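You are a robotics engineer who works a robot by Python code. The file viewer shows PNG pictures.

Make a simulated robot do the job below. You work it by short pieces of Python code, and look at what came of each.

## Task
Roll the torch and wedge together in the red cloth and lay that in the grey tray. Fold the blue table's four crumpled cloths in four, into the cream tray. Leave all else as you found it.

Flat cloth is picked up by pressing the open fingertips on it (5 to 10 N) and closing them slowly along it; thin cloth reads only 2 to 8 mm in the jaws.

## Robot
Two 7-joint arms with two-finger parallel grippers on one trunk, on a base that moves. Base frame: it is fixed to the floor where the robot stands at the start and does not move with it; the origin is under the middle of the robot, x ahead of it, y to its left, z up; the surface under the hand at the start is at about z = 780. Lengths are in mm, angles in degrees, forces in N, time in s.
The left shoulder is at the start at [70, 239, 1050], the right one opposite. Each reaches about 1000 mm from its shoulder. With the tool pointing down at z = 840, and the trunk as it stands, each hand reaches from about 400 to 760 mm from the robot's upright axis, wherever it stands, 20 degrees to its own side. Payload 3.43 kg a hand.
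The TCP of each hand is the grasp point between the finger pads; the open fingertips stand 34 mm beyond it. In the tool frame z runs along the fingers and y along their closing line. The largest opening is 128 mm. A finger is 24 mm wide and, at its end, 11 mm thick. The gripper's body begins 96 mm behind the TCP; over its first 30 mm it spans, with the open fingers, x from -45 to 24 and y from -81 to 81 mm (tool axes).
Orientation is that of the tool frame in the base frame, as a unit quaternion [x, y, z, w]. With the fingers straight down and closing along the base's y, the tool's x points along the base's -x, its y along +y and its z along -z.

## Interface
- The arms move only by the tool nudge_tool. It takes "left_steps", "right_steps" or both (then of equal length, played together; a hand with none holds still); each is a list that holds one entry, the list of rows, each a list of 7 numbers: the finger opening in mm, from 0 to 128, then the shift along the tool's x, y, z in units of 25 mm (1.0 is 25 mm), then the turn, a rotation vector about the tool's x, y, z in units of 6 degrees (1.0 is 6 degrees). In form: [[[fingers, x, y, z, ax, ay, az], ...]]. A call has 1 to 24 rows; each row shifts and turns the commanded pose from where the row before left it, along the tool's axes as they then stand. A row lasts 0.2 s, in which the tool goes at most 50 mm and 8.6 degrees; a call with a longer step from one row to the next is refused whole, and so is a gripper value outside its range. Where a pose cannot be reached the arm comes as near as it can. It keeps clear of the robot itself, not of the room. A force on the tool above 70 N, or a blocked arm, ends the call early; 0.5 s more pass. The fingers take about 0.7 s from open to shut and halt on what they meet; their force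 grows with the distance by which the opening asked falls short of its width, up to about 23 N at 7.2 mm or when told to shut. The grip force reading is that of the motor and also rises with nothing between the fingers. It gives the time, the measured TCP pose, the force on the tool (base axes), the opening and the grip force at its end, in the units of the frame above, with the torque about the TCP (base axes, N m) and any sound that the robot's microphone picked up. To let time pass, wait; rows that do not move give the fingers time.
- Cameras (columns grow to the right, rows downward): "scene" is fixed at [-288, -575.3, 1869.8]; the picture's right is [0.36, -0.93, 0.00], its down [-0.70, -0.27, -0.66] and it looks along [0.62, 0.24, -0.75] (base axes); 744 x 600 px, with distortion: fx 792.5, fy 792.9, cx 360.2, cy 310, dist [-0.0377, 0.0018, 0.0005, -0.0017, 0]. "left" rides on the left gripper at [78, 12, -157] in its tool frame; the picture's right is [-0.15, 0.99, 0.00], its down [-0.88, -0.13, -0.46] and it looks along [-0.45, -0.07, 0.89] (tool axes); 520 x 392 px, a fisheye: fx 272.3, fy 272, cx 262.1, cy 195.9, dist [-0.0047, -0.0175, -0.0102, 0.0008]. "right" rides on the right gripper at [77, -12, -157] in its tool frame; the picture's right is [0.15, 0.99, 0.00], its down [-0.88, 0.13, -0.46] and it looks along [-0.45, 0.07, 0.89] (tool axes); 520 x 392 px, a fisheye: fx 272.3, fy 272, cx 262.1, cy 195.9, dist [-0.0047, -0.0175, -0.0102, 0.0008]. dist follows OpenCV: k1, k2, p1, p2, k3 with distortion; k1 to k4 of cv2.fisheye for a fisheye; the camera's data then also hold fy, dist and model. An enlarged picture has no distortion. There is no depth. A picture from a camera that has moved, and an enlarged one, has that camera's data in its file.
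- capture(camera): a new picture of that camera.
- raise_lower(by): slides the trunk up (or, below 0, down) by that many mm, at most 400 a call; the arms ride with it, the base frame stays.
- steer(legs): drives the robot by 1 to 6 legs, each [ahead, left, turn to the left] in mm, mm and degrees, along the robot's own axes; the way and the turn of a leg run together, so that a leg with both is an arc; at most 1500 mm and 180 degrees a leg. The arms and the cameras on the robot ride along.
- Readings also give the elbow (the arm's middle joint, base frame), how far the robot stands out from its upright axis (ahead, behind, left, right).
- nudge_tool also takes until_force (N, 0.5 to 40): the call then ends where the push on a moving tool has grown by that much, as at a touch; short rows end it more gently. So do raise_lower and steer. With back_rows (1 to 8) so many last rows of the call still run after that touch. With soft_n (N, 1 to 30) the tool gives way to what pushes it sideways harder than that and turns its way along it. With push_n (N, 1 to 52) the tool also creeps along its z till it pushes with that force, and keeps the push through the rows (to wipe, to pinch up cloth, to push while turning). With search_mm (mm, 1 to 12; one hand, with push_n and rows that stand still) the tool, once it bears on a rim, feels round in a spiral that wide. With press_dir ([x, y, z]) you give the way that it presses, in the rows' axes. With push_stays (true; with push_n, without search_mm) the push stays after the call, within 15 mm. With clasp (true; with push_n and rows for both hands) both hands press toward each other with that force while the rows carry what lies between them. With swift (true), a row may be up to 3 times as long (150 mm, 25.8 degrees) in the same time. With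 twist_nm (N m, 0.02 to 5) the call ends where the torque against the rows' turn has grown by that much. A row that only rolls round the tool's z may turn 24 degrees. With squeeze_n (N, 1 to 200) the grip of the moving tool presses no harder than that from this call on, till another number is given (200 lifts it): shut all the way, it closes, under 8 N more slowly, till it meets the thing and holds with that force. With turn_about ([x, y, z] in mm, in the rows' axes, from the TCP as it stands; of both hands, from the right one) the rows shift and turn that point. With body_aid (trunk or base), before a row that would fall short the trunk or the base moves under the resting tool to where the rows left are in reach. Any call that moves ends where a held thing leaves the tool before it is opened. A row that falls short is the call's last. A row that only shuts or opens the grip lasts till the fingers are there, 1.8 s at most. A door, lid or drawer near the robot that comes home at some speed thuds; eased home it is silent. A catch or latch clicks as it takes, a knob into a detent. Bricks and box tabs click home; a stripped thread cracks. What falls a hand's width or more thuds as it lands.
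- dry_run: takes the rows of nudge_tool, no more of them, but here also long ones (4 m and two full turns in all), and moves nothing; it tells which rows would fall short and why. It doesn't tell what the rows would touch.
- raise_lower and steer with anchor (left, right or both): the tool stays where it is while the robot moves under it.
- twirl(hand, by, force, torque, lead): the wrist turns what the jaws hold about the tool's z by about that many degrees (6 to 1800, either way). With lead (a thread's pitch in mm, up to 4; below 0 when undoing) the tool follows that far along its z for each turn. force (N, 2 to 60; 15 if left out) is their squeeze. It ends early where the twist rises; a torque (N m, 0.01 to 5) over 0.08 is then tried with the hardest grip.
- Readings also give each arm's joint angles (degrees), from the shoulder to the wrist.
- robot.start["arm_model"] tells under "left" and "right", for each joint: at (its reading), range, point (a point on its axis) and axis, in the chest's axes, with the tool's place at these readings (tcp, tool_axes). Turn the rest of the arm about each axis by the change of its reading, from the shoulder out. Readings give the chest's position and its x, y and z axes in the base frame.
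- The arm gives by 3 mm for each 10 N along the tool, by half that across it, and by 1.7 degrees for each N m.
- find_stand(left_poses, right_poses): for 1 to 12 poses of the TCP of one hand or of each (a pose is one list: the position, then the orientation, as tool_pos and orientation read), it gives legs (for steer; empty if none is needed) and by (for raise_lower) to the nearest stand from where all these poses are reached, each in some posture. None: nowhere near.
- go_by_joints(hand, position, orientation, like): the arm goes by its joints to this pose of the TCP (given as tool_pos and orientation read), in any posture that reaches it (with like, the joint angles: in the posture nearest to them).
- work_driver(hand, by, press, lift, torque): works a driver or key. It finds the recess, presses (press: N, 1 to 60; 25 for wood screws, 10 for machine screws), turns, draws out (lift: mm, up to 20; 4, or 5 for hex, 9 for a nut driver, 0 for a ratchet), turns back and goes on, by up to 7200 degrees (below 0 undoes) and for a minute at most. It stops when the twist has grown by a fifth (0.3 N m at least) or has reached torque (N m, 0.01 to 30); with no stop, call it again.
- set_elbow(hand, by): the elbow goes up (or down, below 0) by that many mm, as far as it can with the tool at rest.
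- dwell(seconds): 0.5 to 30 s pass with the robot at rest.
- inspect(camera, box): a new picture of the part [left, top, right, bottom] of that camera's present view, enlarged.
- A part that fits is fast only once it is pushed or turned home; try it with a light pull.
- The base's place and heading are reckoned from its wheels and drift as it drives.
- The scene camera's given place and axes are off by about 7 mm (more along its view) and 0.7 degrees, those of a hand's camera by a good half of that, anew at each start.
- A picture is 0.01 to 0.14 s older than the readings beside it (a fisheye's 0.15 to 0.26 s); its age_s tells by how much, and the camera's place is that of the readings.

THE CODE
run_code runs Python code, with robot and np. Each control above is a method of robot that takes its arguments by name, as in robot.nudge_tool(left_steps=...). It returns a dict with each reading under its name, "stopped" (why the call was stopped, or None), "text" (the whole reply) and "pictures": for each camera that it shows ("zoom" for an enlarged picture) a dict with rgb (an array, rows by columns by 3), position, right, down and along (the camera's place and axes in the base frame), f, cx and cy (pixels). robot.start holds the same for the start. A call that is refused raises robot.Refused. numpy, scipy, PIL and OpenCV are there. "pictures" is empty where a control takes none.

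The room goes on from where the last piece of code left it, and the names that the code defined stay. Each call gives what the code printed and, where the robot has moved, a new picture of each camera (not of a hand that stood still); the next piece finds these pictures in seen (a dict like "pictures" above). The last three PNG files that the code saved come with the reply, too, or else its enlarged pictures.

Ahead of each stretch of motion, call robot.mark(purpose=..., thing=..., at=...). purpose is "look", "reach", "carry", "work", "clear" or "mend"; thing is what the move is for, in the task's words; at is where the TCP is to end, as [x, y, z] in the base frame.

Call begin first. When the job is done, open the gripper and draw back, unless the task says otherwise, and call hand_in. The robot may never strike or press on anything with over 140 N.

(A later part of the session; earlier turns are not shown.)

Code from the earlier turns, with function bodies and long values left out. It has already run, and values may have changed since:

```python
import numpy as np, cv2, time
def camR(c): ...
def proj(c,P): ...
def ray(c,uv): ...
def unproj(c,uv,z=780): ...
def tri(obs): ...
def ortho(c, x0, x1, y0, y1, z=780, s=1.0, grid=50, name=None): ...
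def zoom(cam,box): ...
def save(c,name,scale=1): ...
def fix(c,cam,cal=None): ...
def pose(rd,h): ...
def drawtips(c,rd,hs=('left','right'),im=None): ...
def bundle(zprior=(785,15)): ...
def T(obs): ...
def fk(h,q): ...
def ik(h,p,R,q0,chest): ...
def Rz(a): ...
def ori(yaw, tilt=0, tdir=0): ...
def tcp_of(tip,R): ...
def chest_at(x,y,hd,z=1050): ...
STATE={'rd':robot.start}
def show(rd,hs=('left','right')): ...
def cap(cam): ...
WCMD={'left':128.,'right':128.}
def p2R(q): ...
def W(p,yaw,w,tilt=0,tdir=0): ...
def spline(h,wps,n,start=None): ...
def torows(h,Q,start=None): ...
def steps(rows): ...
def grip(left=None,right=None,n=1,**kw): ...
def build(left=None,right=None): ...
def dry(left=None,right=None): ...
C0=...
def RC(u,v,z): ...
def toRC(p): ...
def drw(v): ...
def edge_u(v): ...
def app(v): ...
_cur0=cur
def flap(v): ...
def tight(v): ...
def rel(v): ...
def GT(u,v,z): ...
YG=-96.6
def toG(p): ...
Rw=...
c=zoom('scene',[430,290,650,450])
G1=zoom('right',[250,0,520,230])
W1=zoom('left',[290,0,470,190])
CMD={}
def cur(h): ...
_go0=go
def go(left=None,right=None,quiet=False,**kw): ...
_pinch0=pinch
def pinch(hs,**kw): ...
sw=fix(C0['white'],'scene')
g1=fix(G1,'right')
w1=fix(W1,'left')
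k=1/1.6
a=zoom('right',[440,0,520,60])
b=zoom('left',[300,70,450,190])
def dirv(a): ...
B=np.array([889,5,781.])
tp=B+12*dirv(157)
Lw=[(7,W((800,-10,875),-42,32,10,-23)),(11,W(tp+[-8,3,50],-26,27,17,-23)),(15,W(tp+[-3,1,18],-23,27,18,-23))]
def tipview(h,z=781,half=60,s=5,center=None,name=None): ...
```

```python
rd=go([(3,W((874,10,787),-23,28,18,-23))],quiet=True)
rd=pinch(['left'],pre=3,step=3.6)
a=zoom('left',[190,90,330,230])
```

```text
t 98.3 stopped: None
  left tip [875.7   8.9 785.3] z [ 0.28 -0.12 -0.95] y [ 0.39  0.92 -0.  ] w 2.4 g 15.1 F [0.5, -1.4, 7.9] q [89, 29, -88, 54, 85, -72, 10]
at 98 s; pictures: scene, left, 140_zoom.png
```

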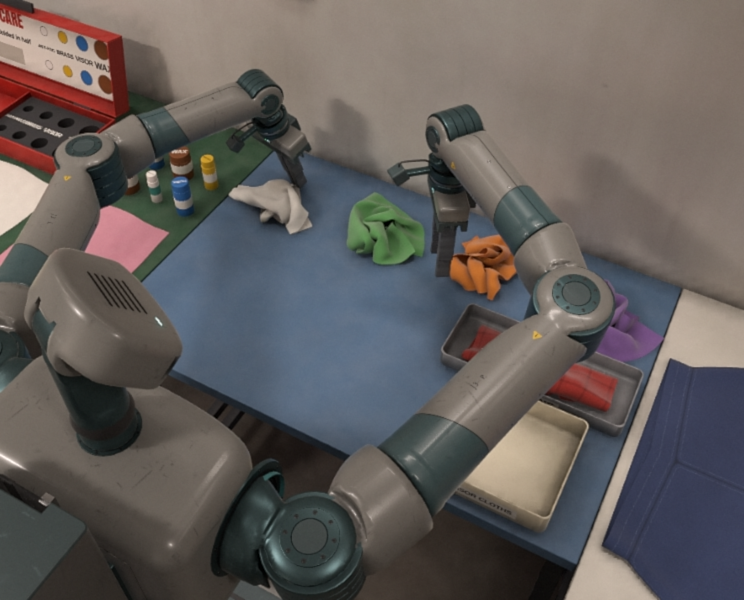

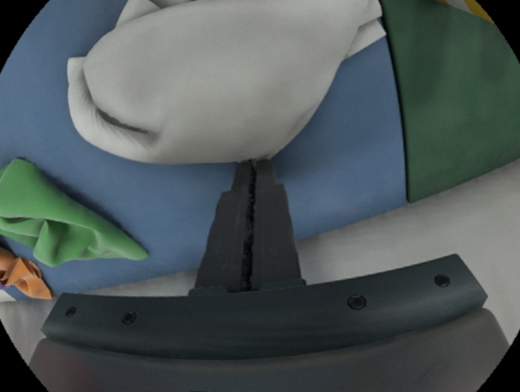

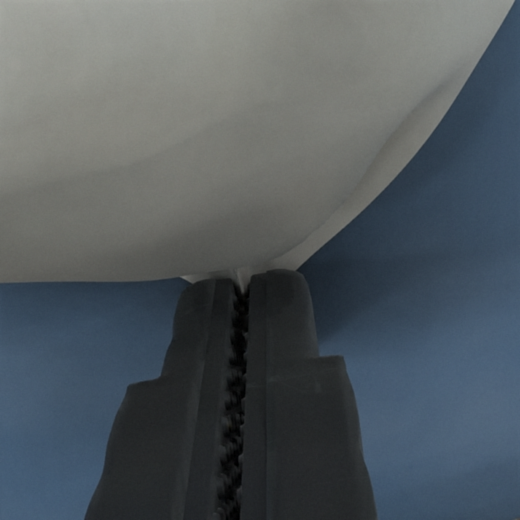

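```python
Lw=[(5,W((850,5,870),-23,0,18,-23)),(10,W((790,-15,990),-23,0,18,-23)),(15,W((720,-55,1085),-23,0,18,-23)),(21,W((650,-90,1125),-23,0,18,-23))]
dry(Lw)
robot.mark(purpose='work',thing='white cloth, to open it',at=[640,-86,1157])
rd=go(Lw)
c=zoom('scene',[220,60,400,300]); save(c,'a.png',1.4)
```

```text
21 rows every row is in reach
rows 21 t 103.0 stopped: None
  left tip [ 648.9  -92.2 1122.5] z [ 0.29 -0.12 -0.95] y [0.39 0.92 0.01] w 2.4 g 14.9 F [1.2, -0.1, -0.2] q [118, 31, -80, 88, 101, -101, 45]
  !! left off by [-1.1 -2.2 -2.5]
at 103 s; pictures: scene, left, a.png
```

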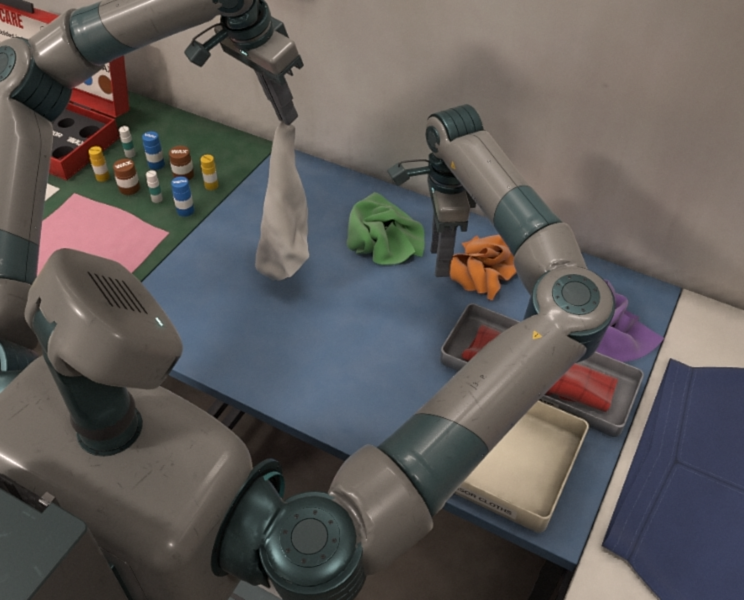

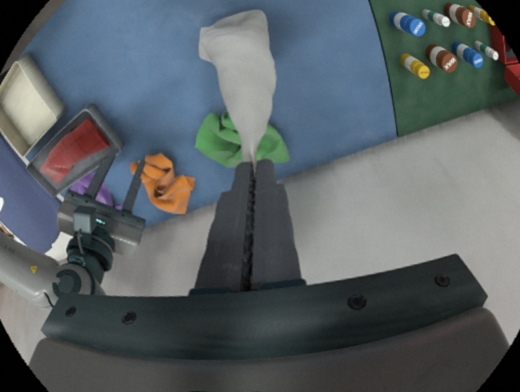

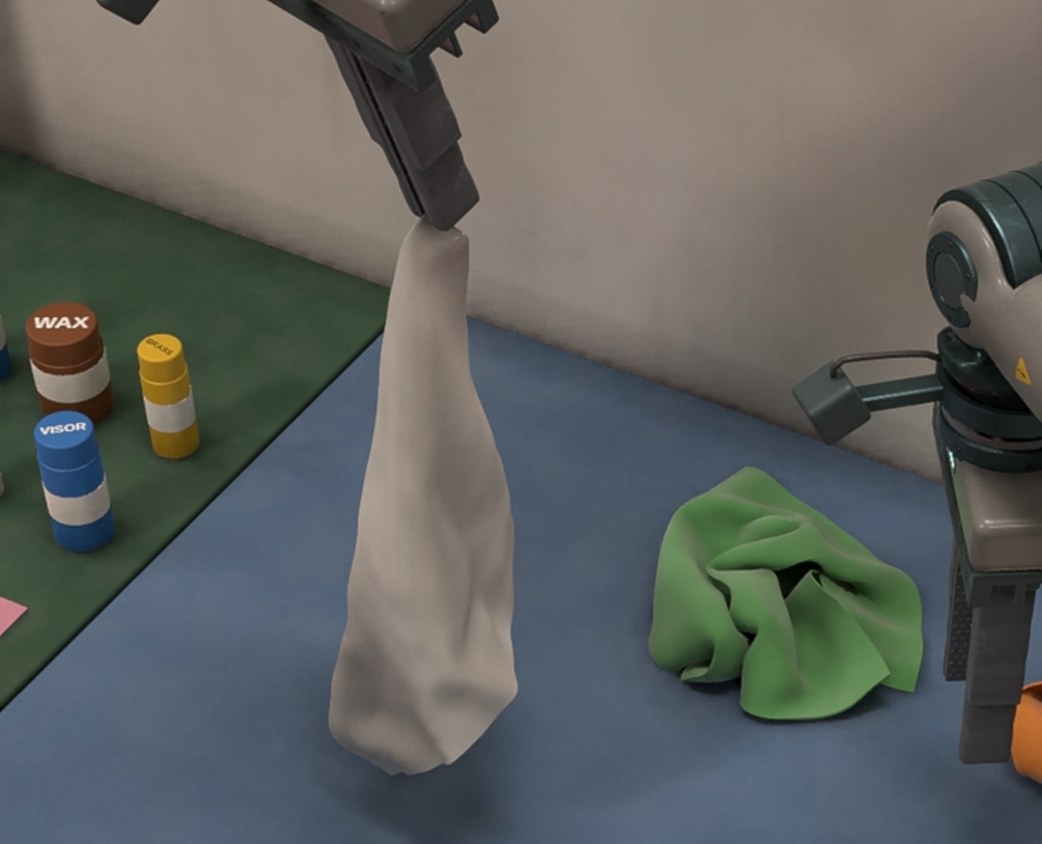

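```python
q=cur('left')
Lw=[(16,W(q[:3],-115,0,18,-23))]
Rw=[(16,W((640,-225,895),-90,40,58,90))]
dry(Lw,Rw)
robot.mark(purpose='reach',thing='second corner of the white cloth',at=[640,-254,913])
rd=go(Lw,Rw)
c=zoom('scene',[220,110,380,300]); save(c,'a.png',1.4)
```

```text
16 rows every row is in reach
rows 16 t 109.6 stopped: None
  left tip [ 648.8  -92.1 1122.1] z [ 0.28 -0.12 -0.95] y [ 0.86 -0.4   0.31] w 2.4 g 15.4 F [1.4, -0.3, 0.0] q [117, 31, -79, 88, 100, -102, -47]
  right tip [ 640.7 -225.   895. ] z [ 0.01  0.85 -0.53] y [ 1.   -0.    0.01] w 40.8 g 0.1 F [-0.2, -3.9, 0.7] q [74, 31, -65, 85, -62, 66, -52]
at 110 s; pictures: scene, right, left, a.png
```

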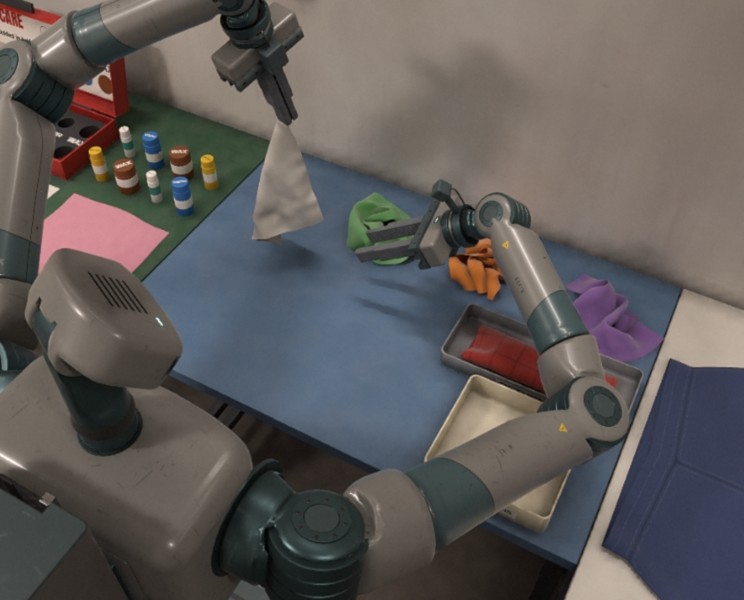

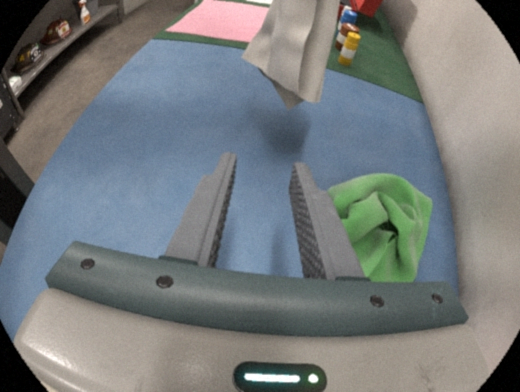

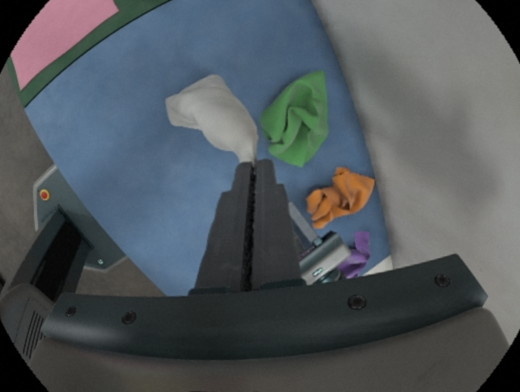

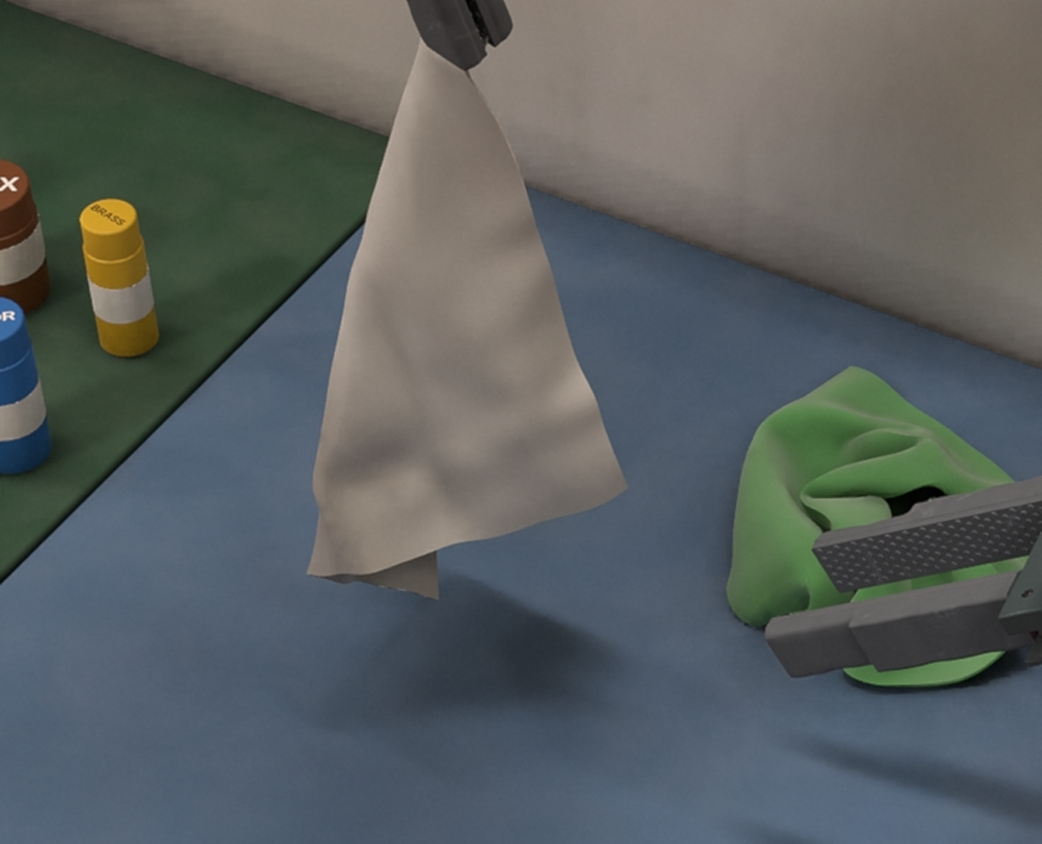

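```python
c=zoom('scene',[220,110,380,300]); b=zoom('right',[200,0,380,130]); a=zoom('left',[140,40,300,190])
time.sleep(0.5)
c2=zoom('scene',[220,110,380,300])
print(np.abs(c['rgb'].astype(int)-c2['rgb']).mean(), robot.capture(camera='scene').get('t'))
save(np.hstack([c['rgb'],c2['rgb']]),'a.png'); save(b,'b.png',1.7); save(a,'c.png',1.5)
```

```text
0.879624428633416 None
at 110 s; pictures: a.png, b.png, c.png
```

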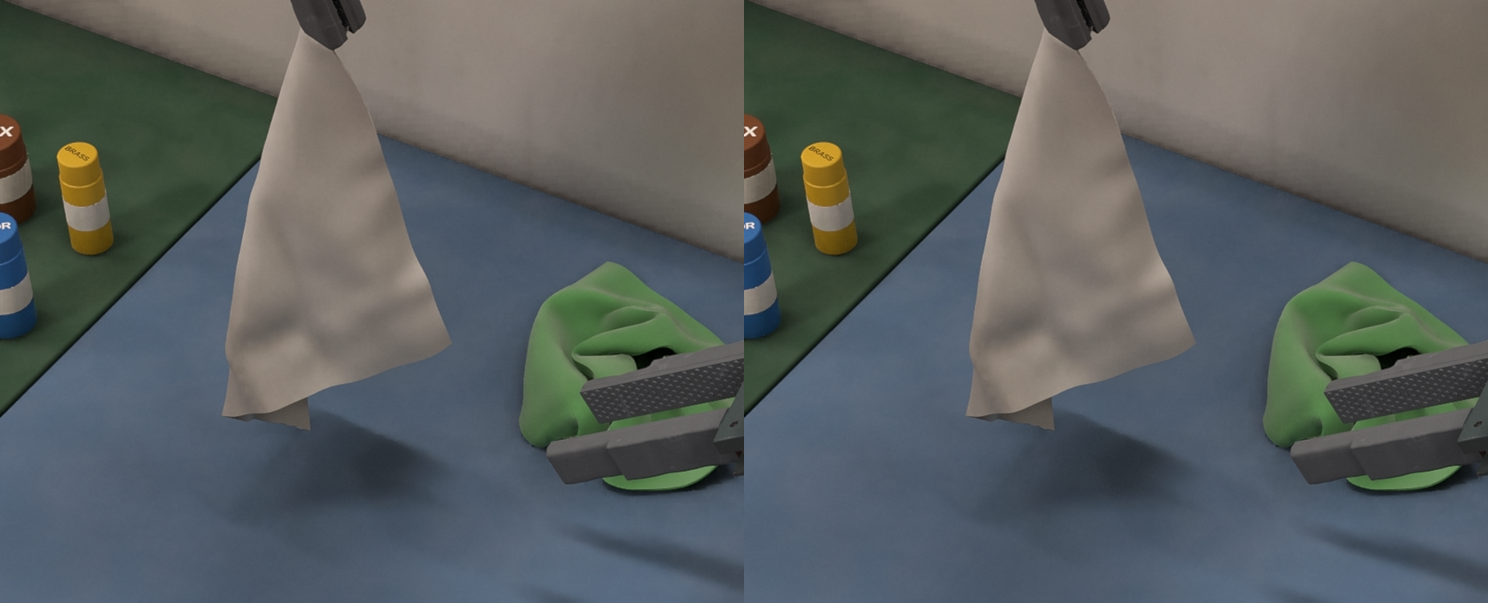

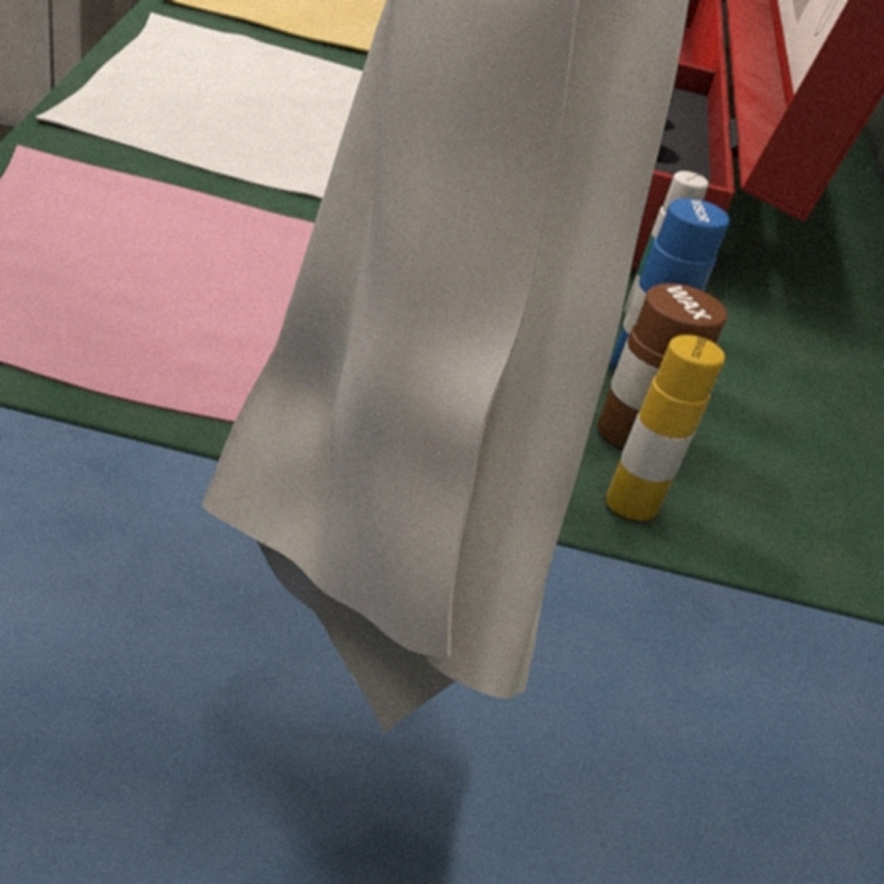

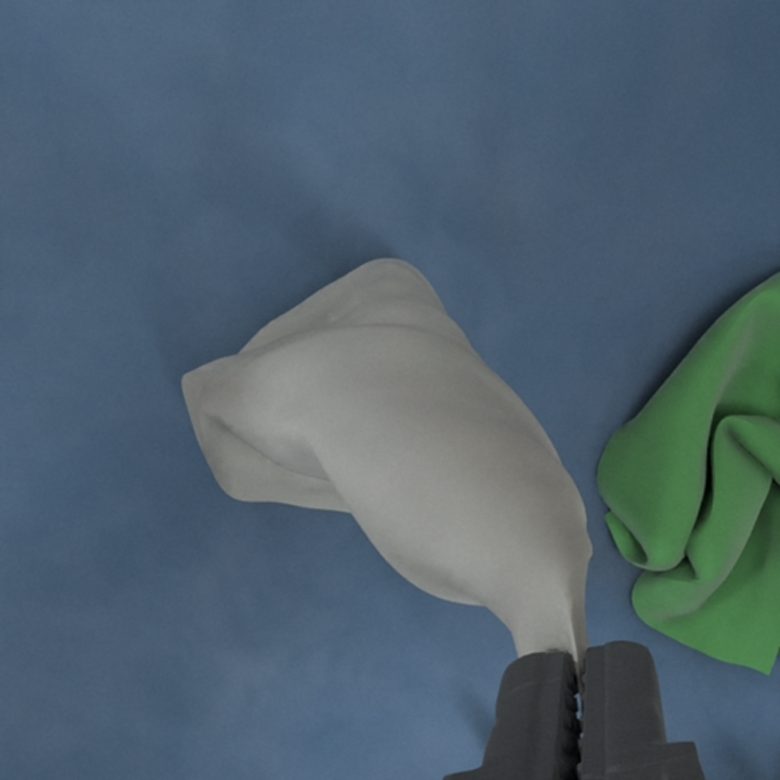

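```python
s1=fix(c,'scene'); rr=fix(b,'right'); k=1/1.7
for n,p,q in [('A',(451,343),(449,657)),('D',(310,430),(386,731)),('kink',(223,415),(203,505)),('edge up',(420,266),(492,400))]:
    P,e=tri([(s1,p),(rr,np.array(q)*k)]); print(n,P.round(1),e,np.linalg.norm(P-cur('left')[:3]).round())
def match_curve(c1,pts1,c2,poly2):
    # for each point of picture 1, the 3D point where its ray crosses the polyline of picture 2
    poly2=np.array(poly2,float); t=np.linspace(0,len(poly2)-1,60*len(poly2)); D=np.c_[np.interp(t,range(len(poly2)),poly2[:,0]),np.interp(t,range(len(poly2)),poly2[:,1])]
    d2=ray(c2,D); out=[]
    for p in pts1:
        d1=ray(c1,p)[0]; n=np.cross(d1,c2['position']-c1['position']); n/=np.linalg.norm(n)
        i=np.argmin(np.abs(d2@n)); P,e=tri([(c1,p),(c2,D[i])]); out.append(np.r_[P,e[0]])
    return np.array(out).round(1)
print(match_curve(s1,[(438,310),(425,280),(405,220),(385,150)],rr,np.array([(449,657),(456,560),(475,470),(490,402),(515,340),(545,200),(577,10)])*k))
print(match_curve(s1,[(430,355),(400,366),(365,380)],rr,np.array([(449,657),(415,650),(370,622),(310,580),(258,540),(203,505)])*k))
```

```text
A [ 668.  -138.8  908.5] [0.2, 0.2] 220.0
D [672.7 -40.5 801. ] [0.3, 0.3] 326.0
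kink [600.4 -26.1 869.7] [2.4, 2.4] 265.0
edge up [ 665.8 -122.8  958.4] [2.7, 2.7] 167.0
[[ 663.8 -133.6  935.3    0. ]
 [ 663.5 -126.6  955.1    0. ]
 [ 664.1 -116.1  993.7    0. ]
 [ 671.8  -99.9 1015.8   11.7]]
[[ 662.3 -128.1  900.9    0. ]
 [ 653.6 -113.1  894.8    0. ]
 [ 633.1 -100.9  897.7    0. ]]
at 110 s; pictures: none, as the robot has not moved
```

```python
Rg=ori(-66,58,114); zg=Rg.apply([0,0,1]); Ag=np.array([661.5,-125,905.])
Rw=[(8,W(Ag-38*zg,-66,30,58,114))]
dry(None,Rw)
rd=go(None,Rw)
b2=zoom('right',[190,40,370,220]); c=zoom('scene',[240,150,380,270]); save(c,'a.png'); save(b2,'b.png',1.7)
```

```text
8 rows every row is in reach
rows 8 t 112.3 stopped: None
  right tip [ 676.2 -153.1  924.8] z [-0.34  0.78 -0.53] y [ 0.92  0.4  -0.  ] w 31.6 g 0.1 F [-0.4, -3.1, 1.0] q [84, 6, -65, 41, -55, 95, -80]
at 112 s; pictures: scene, right, a.png, b.png
```

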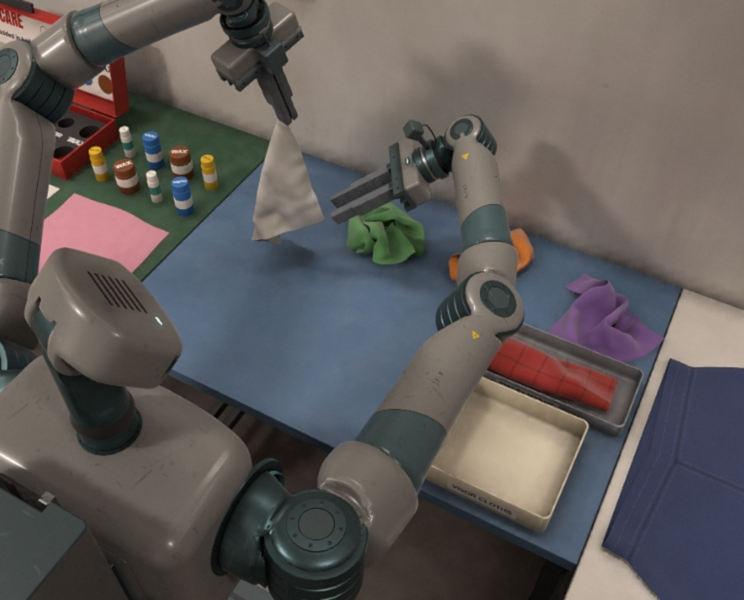

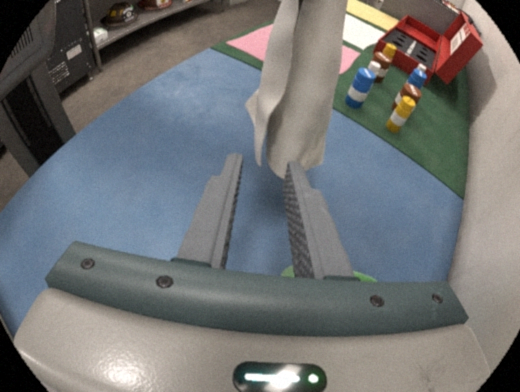

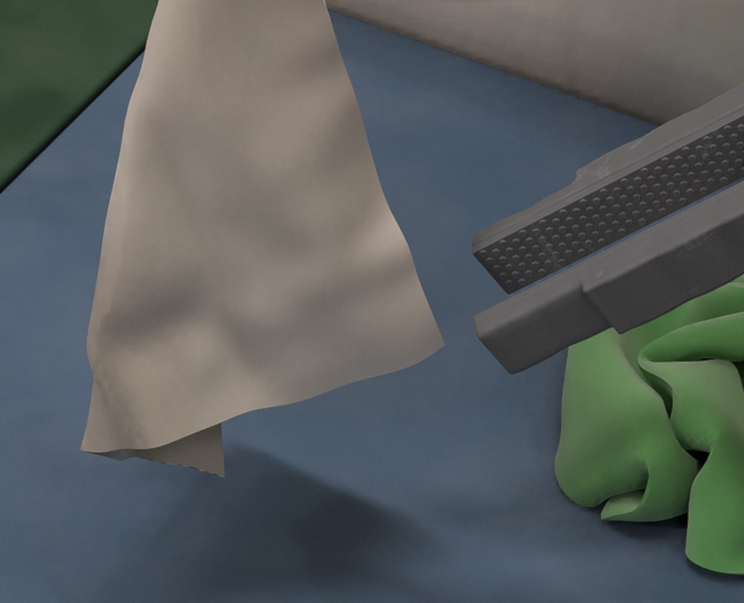

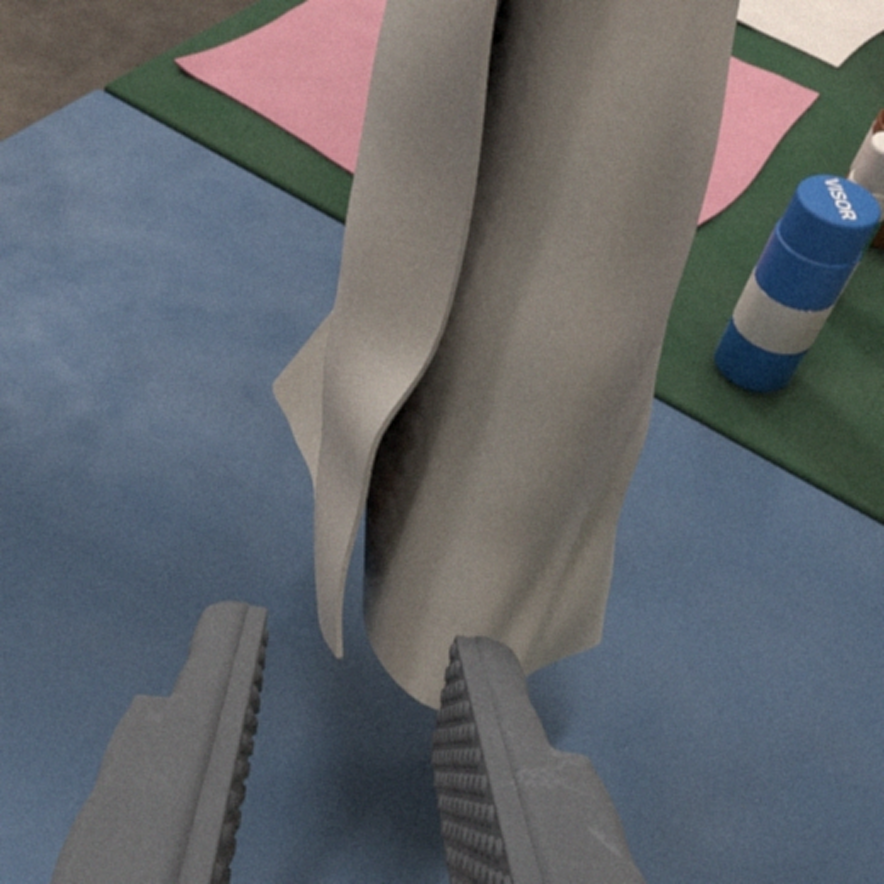

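```python
def intool(h,P):
    p,R=pose(STATE['rd'],h); return R.inv().apply(np.array(P)-p).round(1)
r2=fix(b2,'right'); s2=fix(c,'scene')
P,e=tri([(s2,(444,345)),(r2,np.array((342,658))*k),(rr,np.array((449,657))*k)]); print(P.round(1),e,intool('right',P))
M=match_curve(rr,np.array([(440,667),(470,688),(500,697),(522,693)])*k,r2,np.array([(366,560),(366,620),(385,670),(410,697),(435,709),(480,700),(525,672),(600,643)])*k); print(M,intool('right',M[:,:3]))
```

```text
[ 667.2 -138.1  908.1] [0.3, 0.7, 0.9] [-5.  -2.1 57.5]
[[ 6.698e+02 -1.224e+02  8.931e+02  0.000e+00]
 [ 6.781e+02 -1.259e+02  8.909e+02  0.000e+00]
 [ 6.913e+02 -1.074e+02  8.755e+02  1.000e-01]
 [ 6.932e+02 -1.162e+02  8.857e+02  1.400e+00]] [[-10.6   6.6  76.8]
 [-15.9  12.8  72.4]
 [-22.8  32.4  90.4]
 [-18.8  30.5  77.5]]
at 112 s; pictures: none, as the robot has not moved
```

```python
def toolmove(h,d,w=None):
    q=cur(h).copy(); q[:3]+=p2R(q).apply(d)
    if w is not None: q[6]=w
    return q
rd=go(None,[(3,toolmove('right',[-3,-3.5,12],15)),(8,toolmove('right',[-3,-4,37],15))])
b2=zoom('right',[210,90,330,210]); c=zoom('scene',[270,170,370,250]); save(c,'a.png'); save(b2,'b.png',1.7)
```

```text
rows 8 t 114.2 stopped: None
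  right tip [ 659.8 -127.9  902.6] z [-0.35  0.77 -0.53] y [ 0.91  0.41 -0.  ] w 14.4 g 0.0 F [-0.5, -3.1, 1.6] q [81, 7, -65, 48, -56, 91, -77]
at 114 s; pictures: scene, right, a.png, b.png
```

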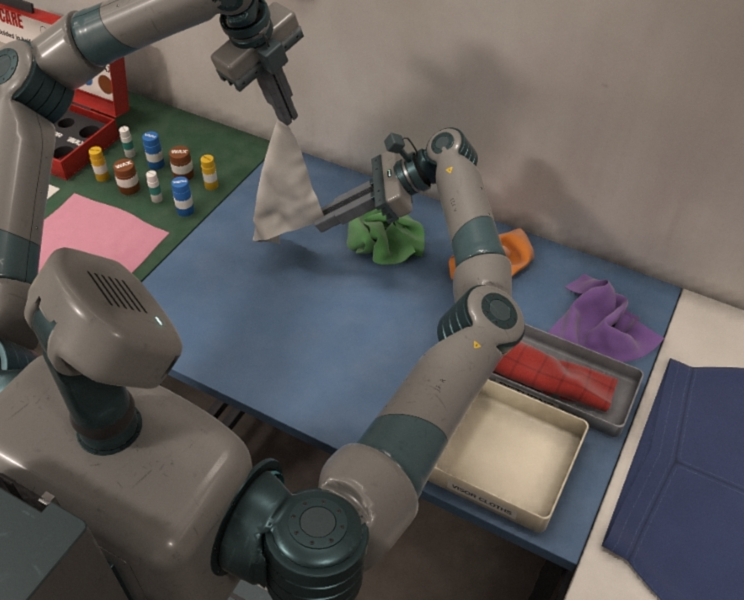

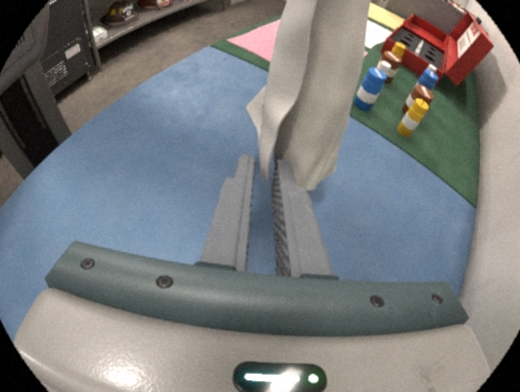

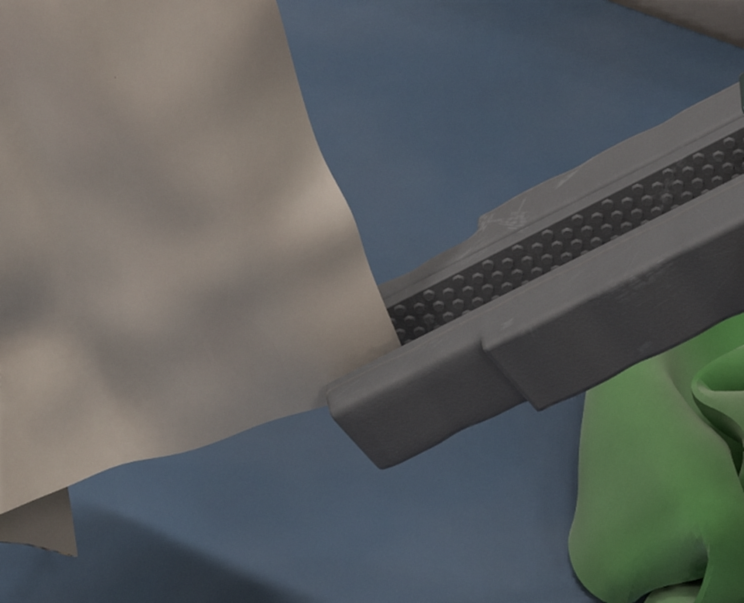

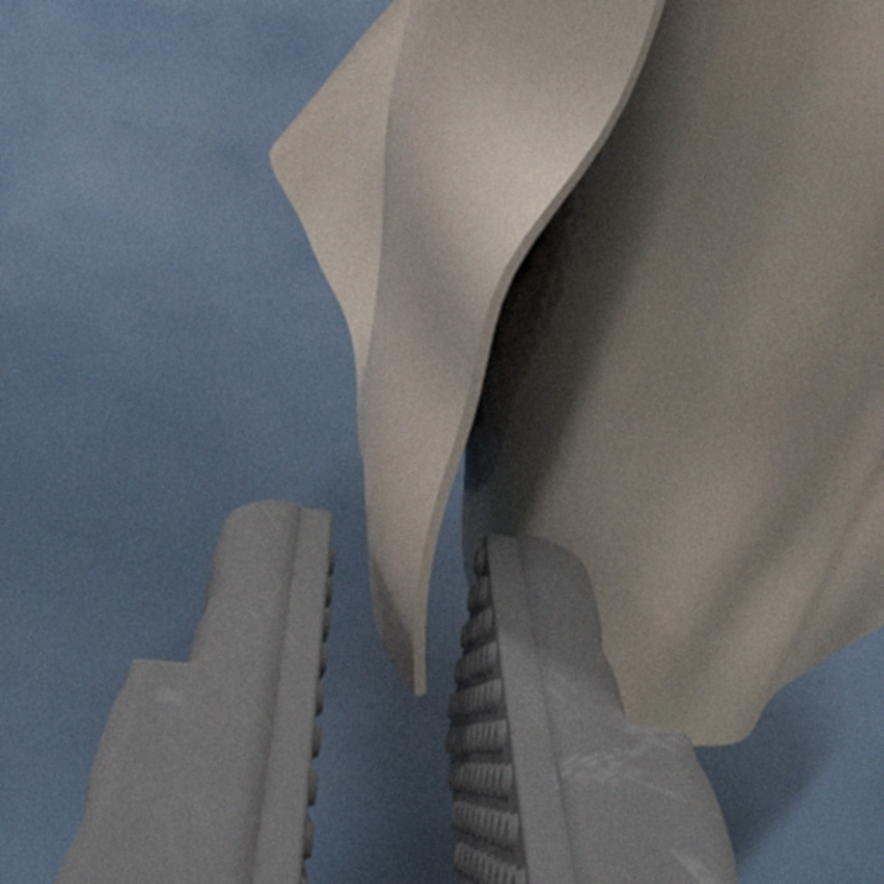

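```python
rd=go(None,[(2,toolmove('right',[1,1,2],8)),(4,toolmove('right',[1,1,2],0)),(5,toolmove('right',[1,1,2],0))])
b2=zoom('right',[210,90,330,210]); save(b2,'b.png',1.3)
```

```text
rows 5 t 120.3 stopped: None
  right tip [ 659.8 -125.8  902.3] z [-0.34  0.77 -0.53] y [0.91 0.4  0.  ] w 2.0 g 8.2 F [-0.8, -3.0, 1.7] q [81, 7, -65, 49, -56, 90, -77]
at 120 s; pictures: scene, right, b.png
```

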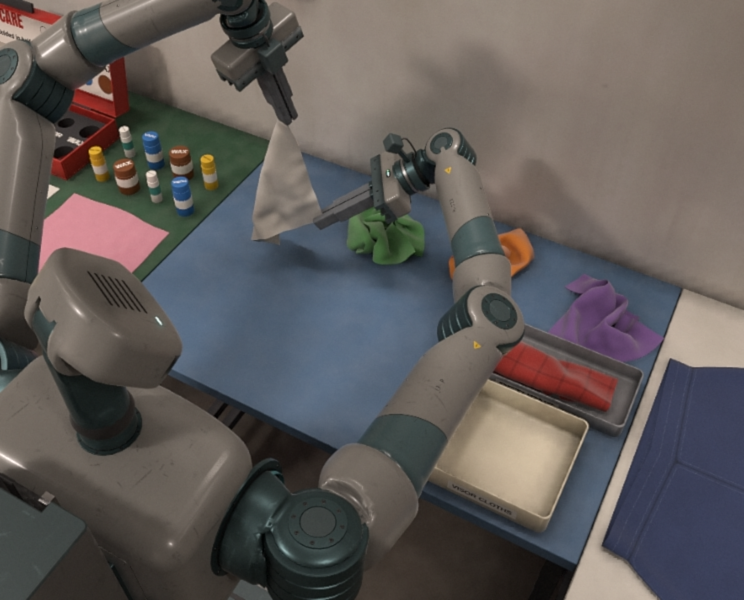

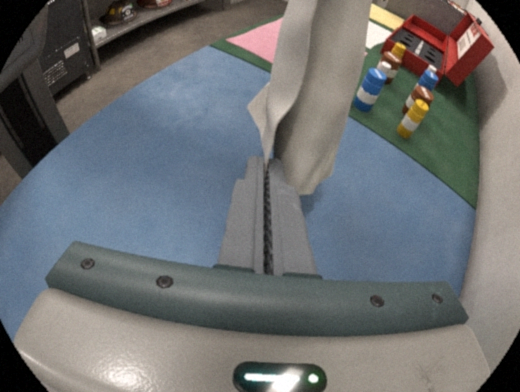

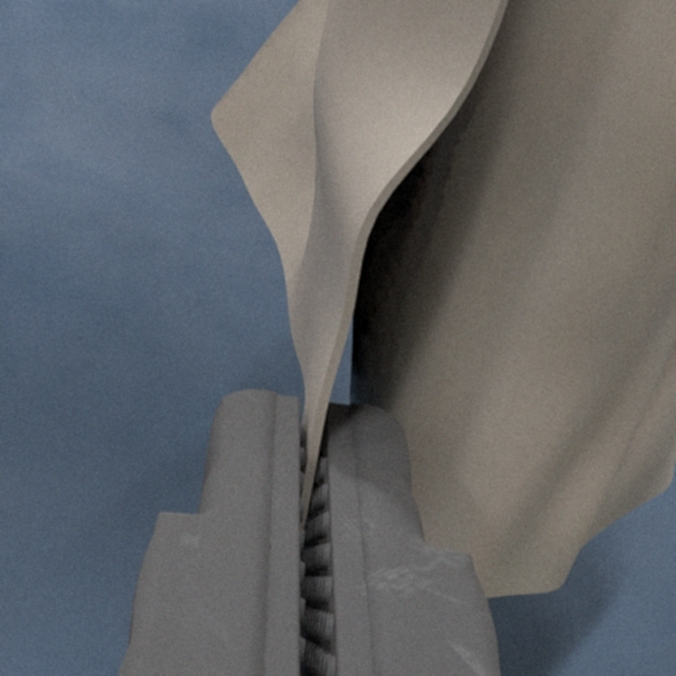

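```python
Lw=[(7,W((655,-112,1108),-95,0,17,-30)),(14,W((658,-180,1075),-68,0,16,-42)),(22,W((652,-270,1045),-51,0,15,-51))]
Rw=[(7,W((624,-232,945),-103,0,41,77)),(14,W((490,-275,1005),-146,0,17,34)),(22,W((440,-241,1045),-188,0,0,0))]
Q,rows=build(Lw,Rw); print(np.linalg.norm(Q['left'][:,:3]-Q['right'][:,:3],axis=1).round())
dry(Lw,Rw)
```

```text
[218. 215. 212. 211. 209. 208. 205. 200. 196. 194. 196. 199. 204. 205.
 204. 202. 201. 201. 203. 207. 210. 214.]
22 rows every row is in reach
at 120 s; pictures: scene
```

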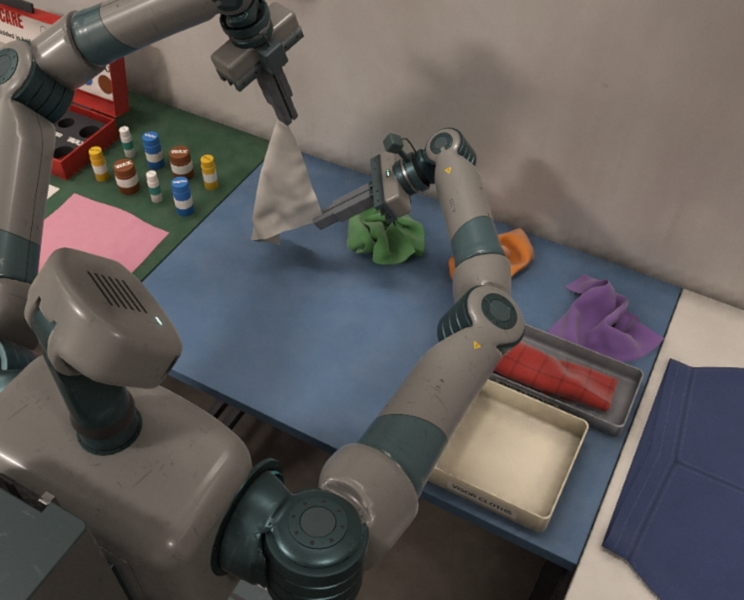

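```python
robot.mark(purpose='work',thing='white cloth, to spread it',at=[440,-241,1079])
rd=go(Lw,Rw)
c=zoom('scene',[240,120,480,400]); save(c,'a.png',1.3)
```

```text
rows 22 t 126.0 stopped: None
  left tip [ 652.1 -269.4 1044.4] z [ 0.17 -0.2  -0.97] y [0.78 0.63 0.  ] w 2.4 g 15.1 F [1.4, -0.3, -0.4] q [112, 13, -84, 76, 102, -91, 22]
  right tip [ 439.9 -240.1 1044.6] z [ 0.  0. -1.] y [-0.14 -0.99 -0.  ] w 2.0 g 8.1 F [-0.2, -0.6, 0.1] q [124, 21, -89, 107, -56, 93, 88]
at 126 s; pictures: scene, right, left, a.png
```

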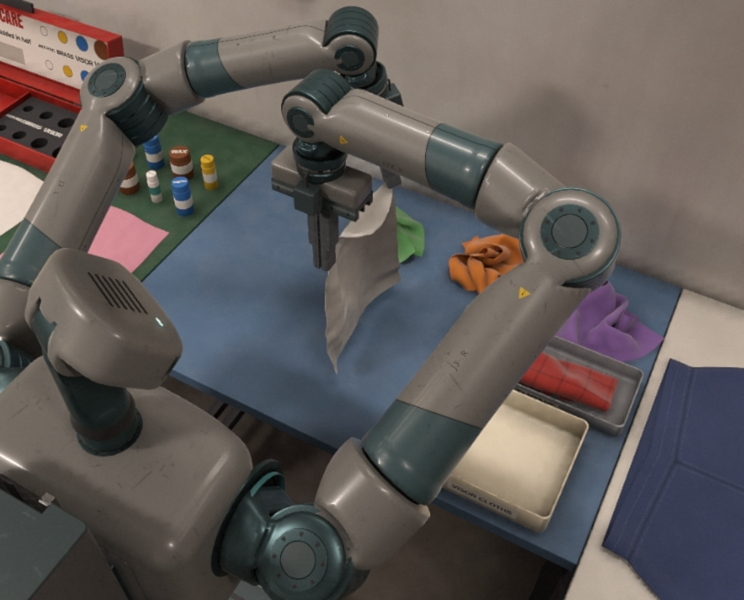

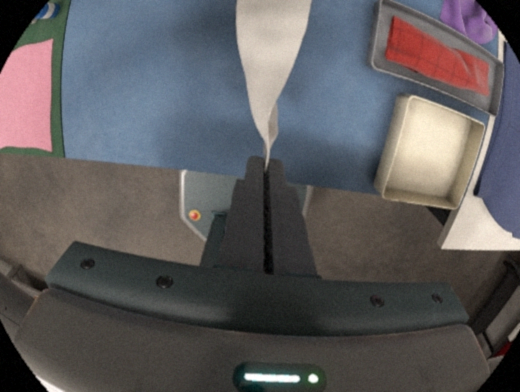

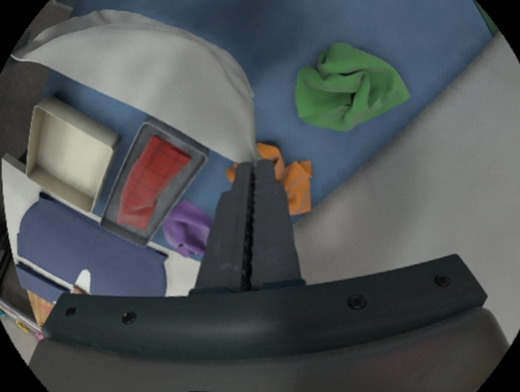

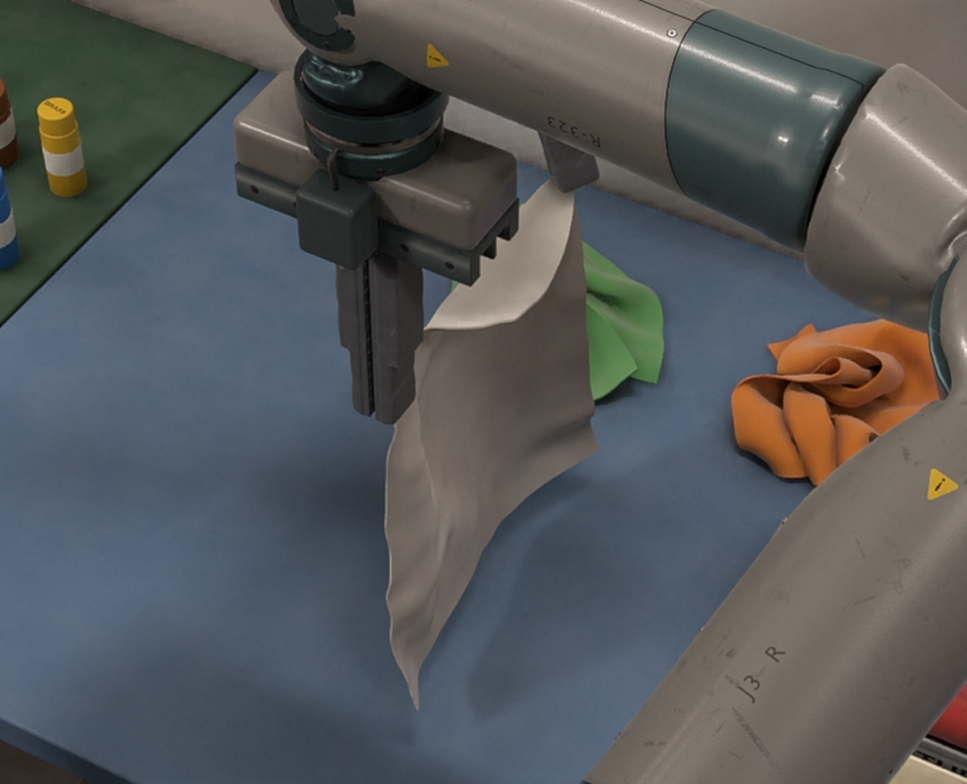

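```python
s1=fix(c,'scene'); b=zoom('right',[200,0,340,170]); a=zoom('left',[0,0,280,180]); rr=fix(b,'right'); ll=fix(a,'left')
def near_vertical(cam,uv,xy):
    d=ray(cam,uv)[0]; t=((np.array(xy[:2])-cam['position'][:2])@d[:2])/(d[:2]@d[:2]); return (cam['position']+t*d).round(1)
print(near_vertical(s1,np.array((417,709))/1.3,cur('right')),near_vertical(s1,np.array((597,450))/1.3,cur('left')))
def markrays(cam,src,uvs,zs=np.arange(780,1060,20)):
    im=cam['rgb'].copy()
    for uv in uvs:
        P=np.array([unproj(src,uv,z) for z in zs]); px=proj(cam,P)
        for z,p in zip(zs,px):
            if np.abs(p).max()<3000:
                cv2.circle(im,tuple(np.int32(p)),2,(255,0,255),-1)
                if z%40==0: cv2.putText(im,str(z),tuple(np.int32(p)+[3,0]),0,0.33,(255,255,0),1,cv2.LINE_AA)
    return im
uvs=np.array([(417,709),(597,450)])/1.3
save(markrays(rr,s1,uvs),'a.png',1.6); save(markrays(ll,s1,uvs),'b.png',1.6)
```

```text
[ 444.8 -251.   781.1] [ 658.3 -290.   814.7]
at 129 s; pictures: a.png, b.png
```

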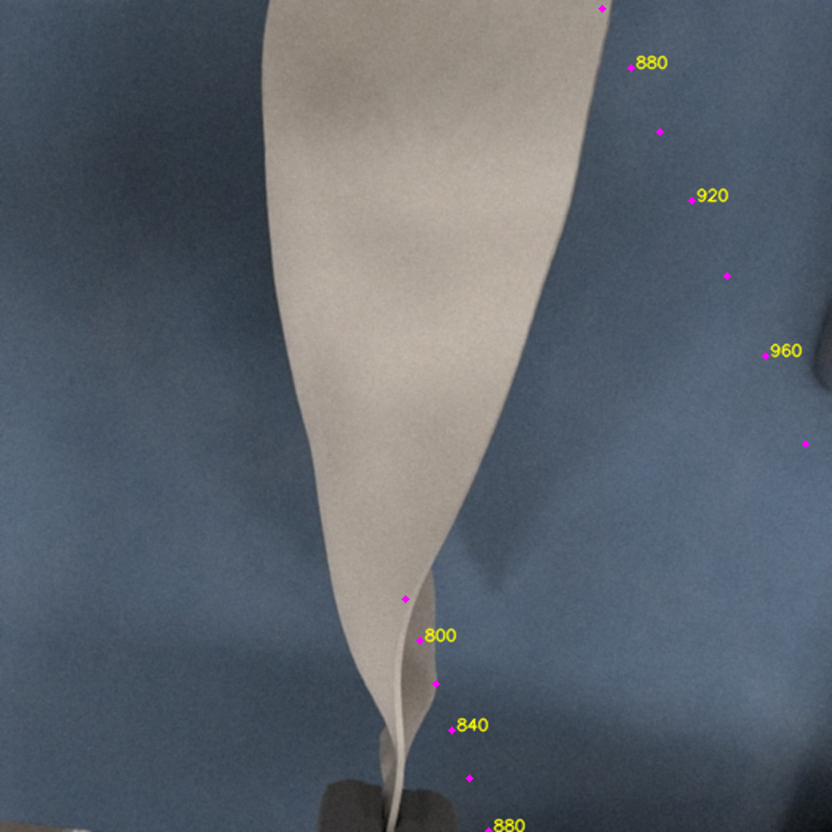

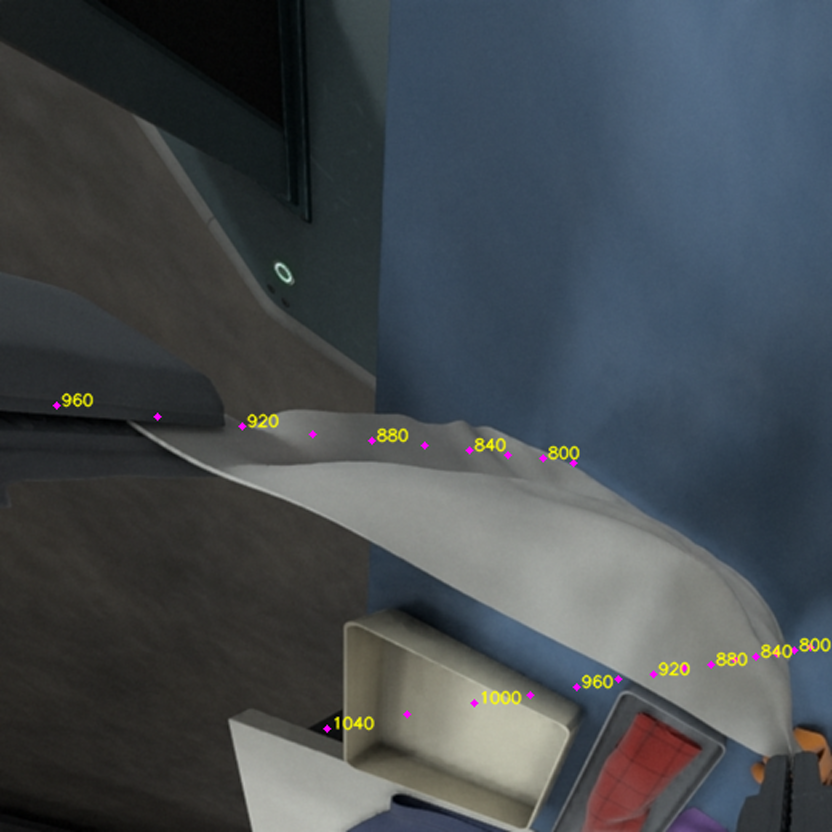

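```python
def pair(c,hdg,half,v,z): 
    # tips of left and right hand: c centre, hdg heading from right to left hand, v offset to the left of that heading
    c=np.r_[c[:2],0]+v*dirv(hdg+90)+[0,0,z]; return c+half*dirv(hdg),c-half*dirv(hdg)
CC=np.array([546,-254.8]); HD=-7.8
Lw=[];Rw=[]
for t,v,z,hf,tl in [(4,14,1012,111,15),(8,58,975,112,14),(13,130,925,112,12),(19,205,885,112,10)]:
    l,r_=pair(CC,HD,hf,v,z); Lw.append((t,W(l,-51,0,tl,-51))); Rw.append((t,W(r_,-188,0)))
dry(Lw,Rw)
robot.mark(purpose='work',thing='white cloth, first fold',at=(r_+[0,0,34]).tolist())
rd=go(Lw,Rw)
c=zoom('scene',[220,220,440,400]); save(c,'a.png',1.2)
ortho(fix(cap('right'),'right'),400,740,-320,40,z=781,s=2.4,name='b.png');ortho(fix(cap('left'),'left'),400,740,-320,40,z=781,s=2.4,name='c.png');
```

```text
19 rows every row is in reach
rows 19 t 134.1 stopped: None
  left tip [684.4 -66.6 884.9] z [ 0.11 -0.14 -0.98] y [ 0.78  0.63 -0.  ] w 2.4 g 15.1 F [0.6, -0.5, -0.3] q [100, 36, -89, 92, 96, -86, 12]
  right tip [463.2 -36.  883.9] z [-0. -0. -1.] y [-0.14 -0.99  0.  ] w 2.0 g 9.0 F [-0.7, -0.3, 0.1] q [112, -7, -97, 93, -69, 80, 98]
at 134 s; pictures: scene, right, left, a.png, b.png, c.png
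```

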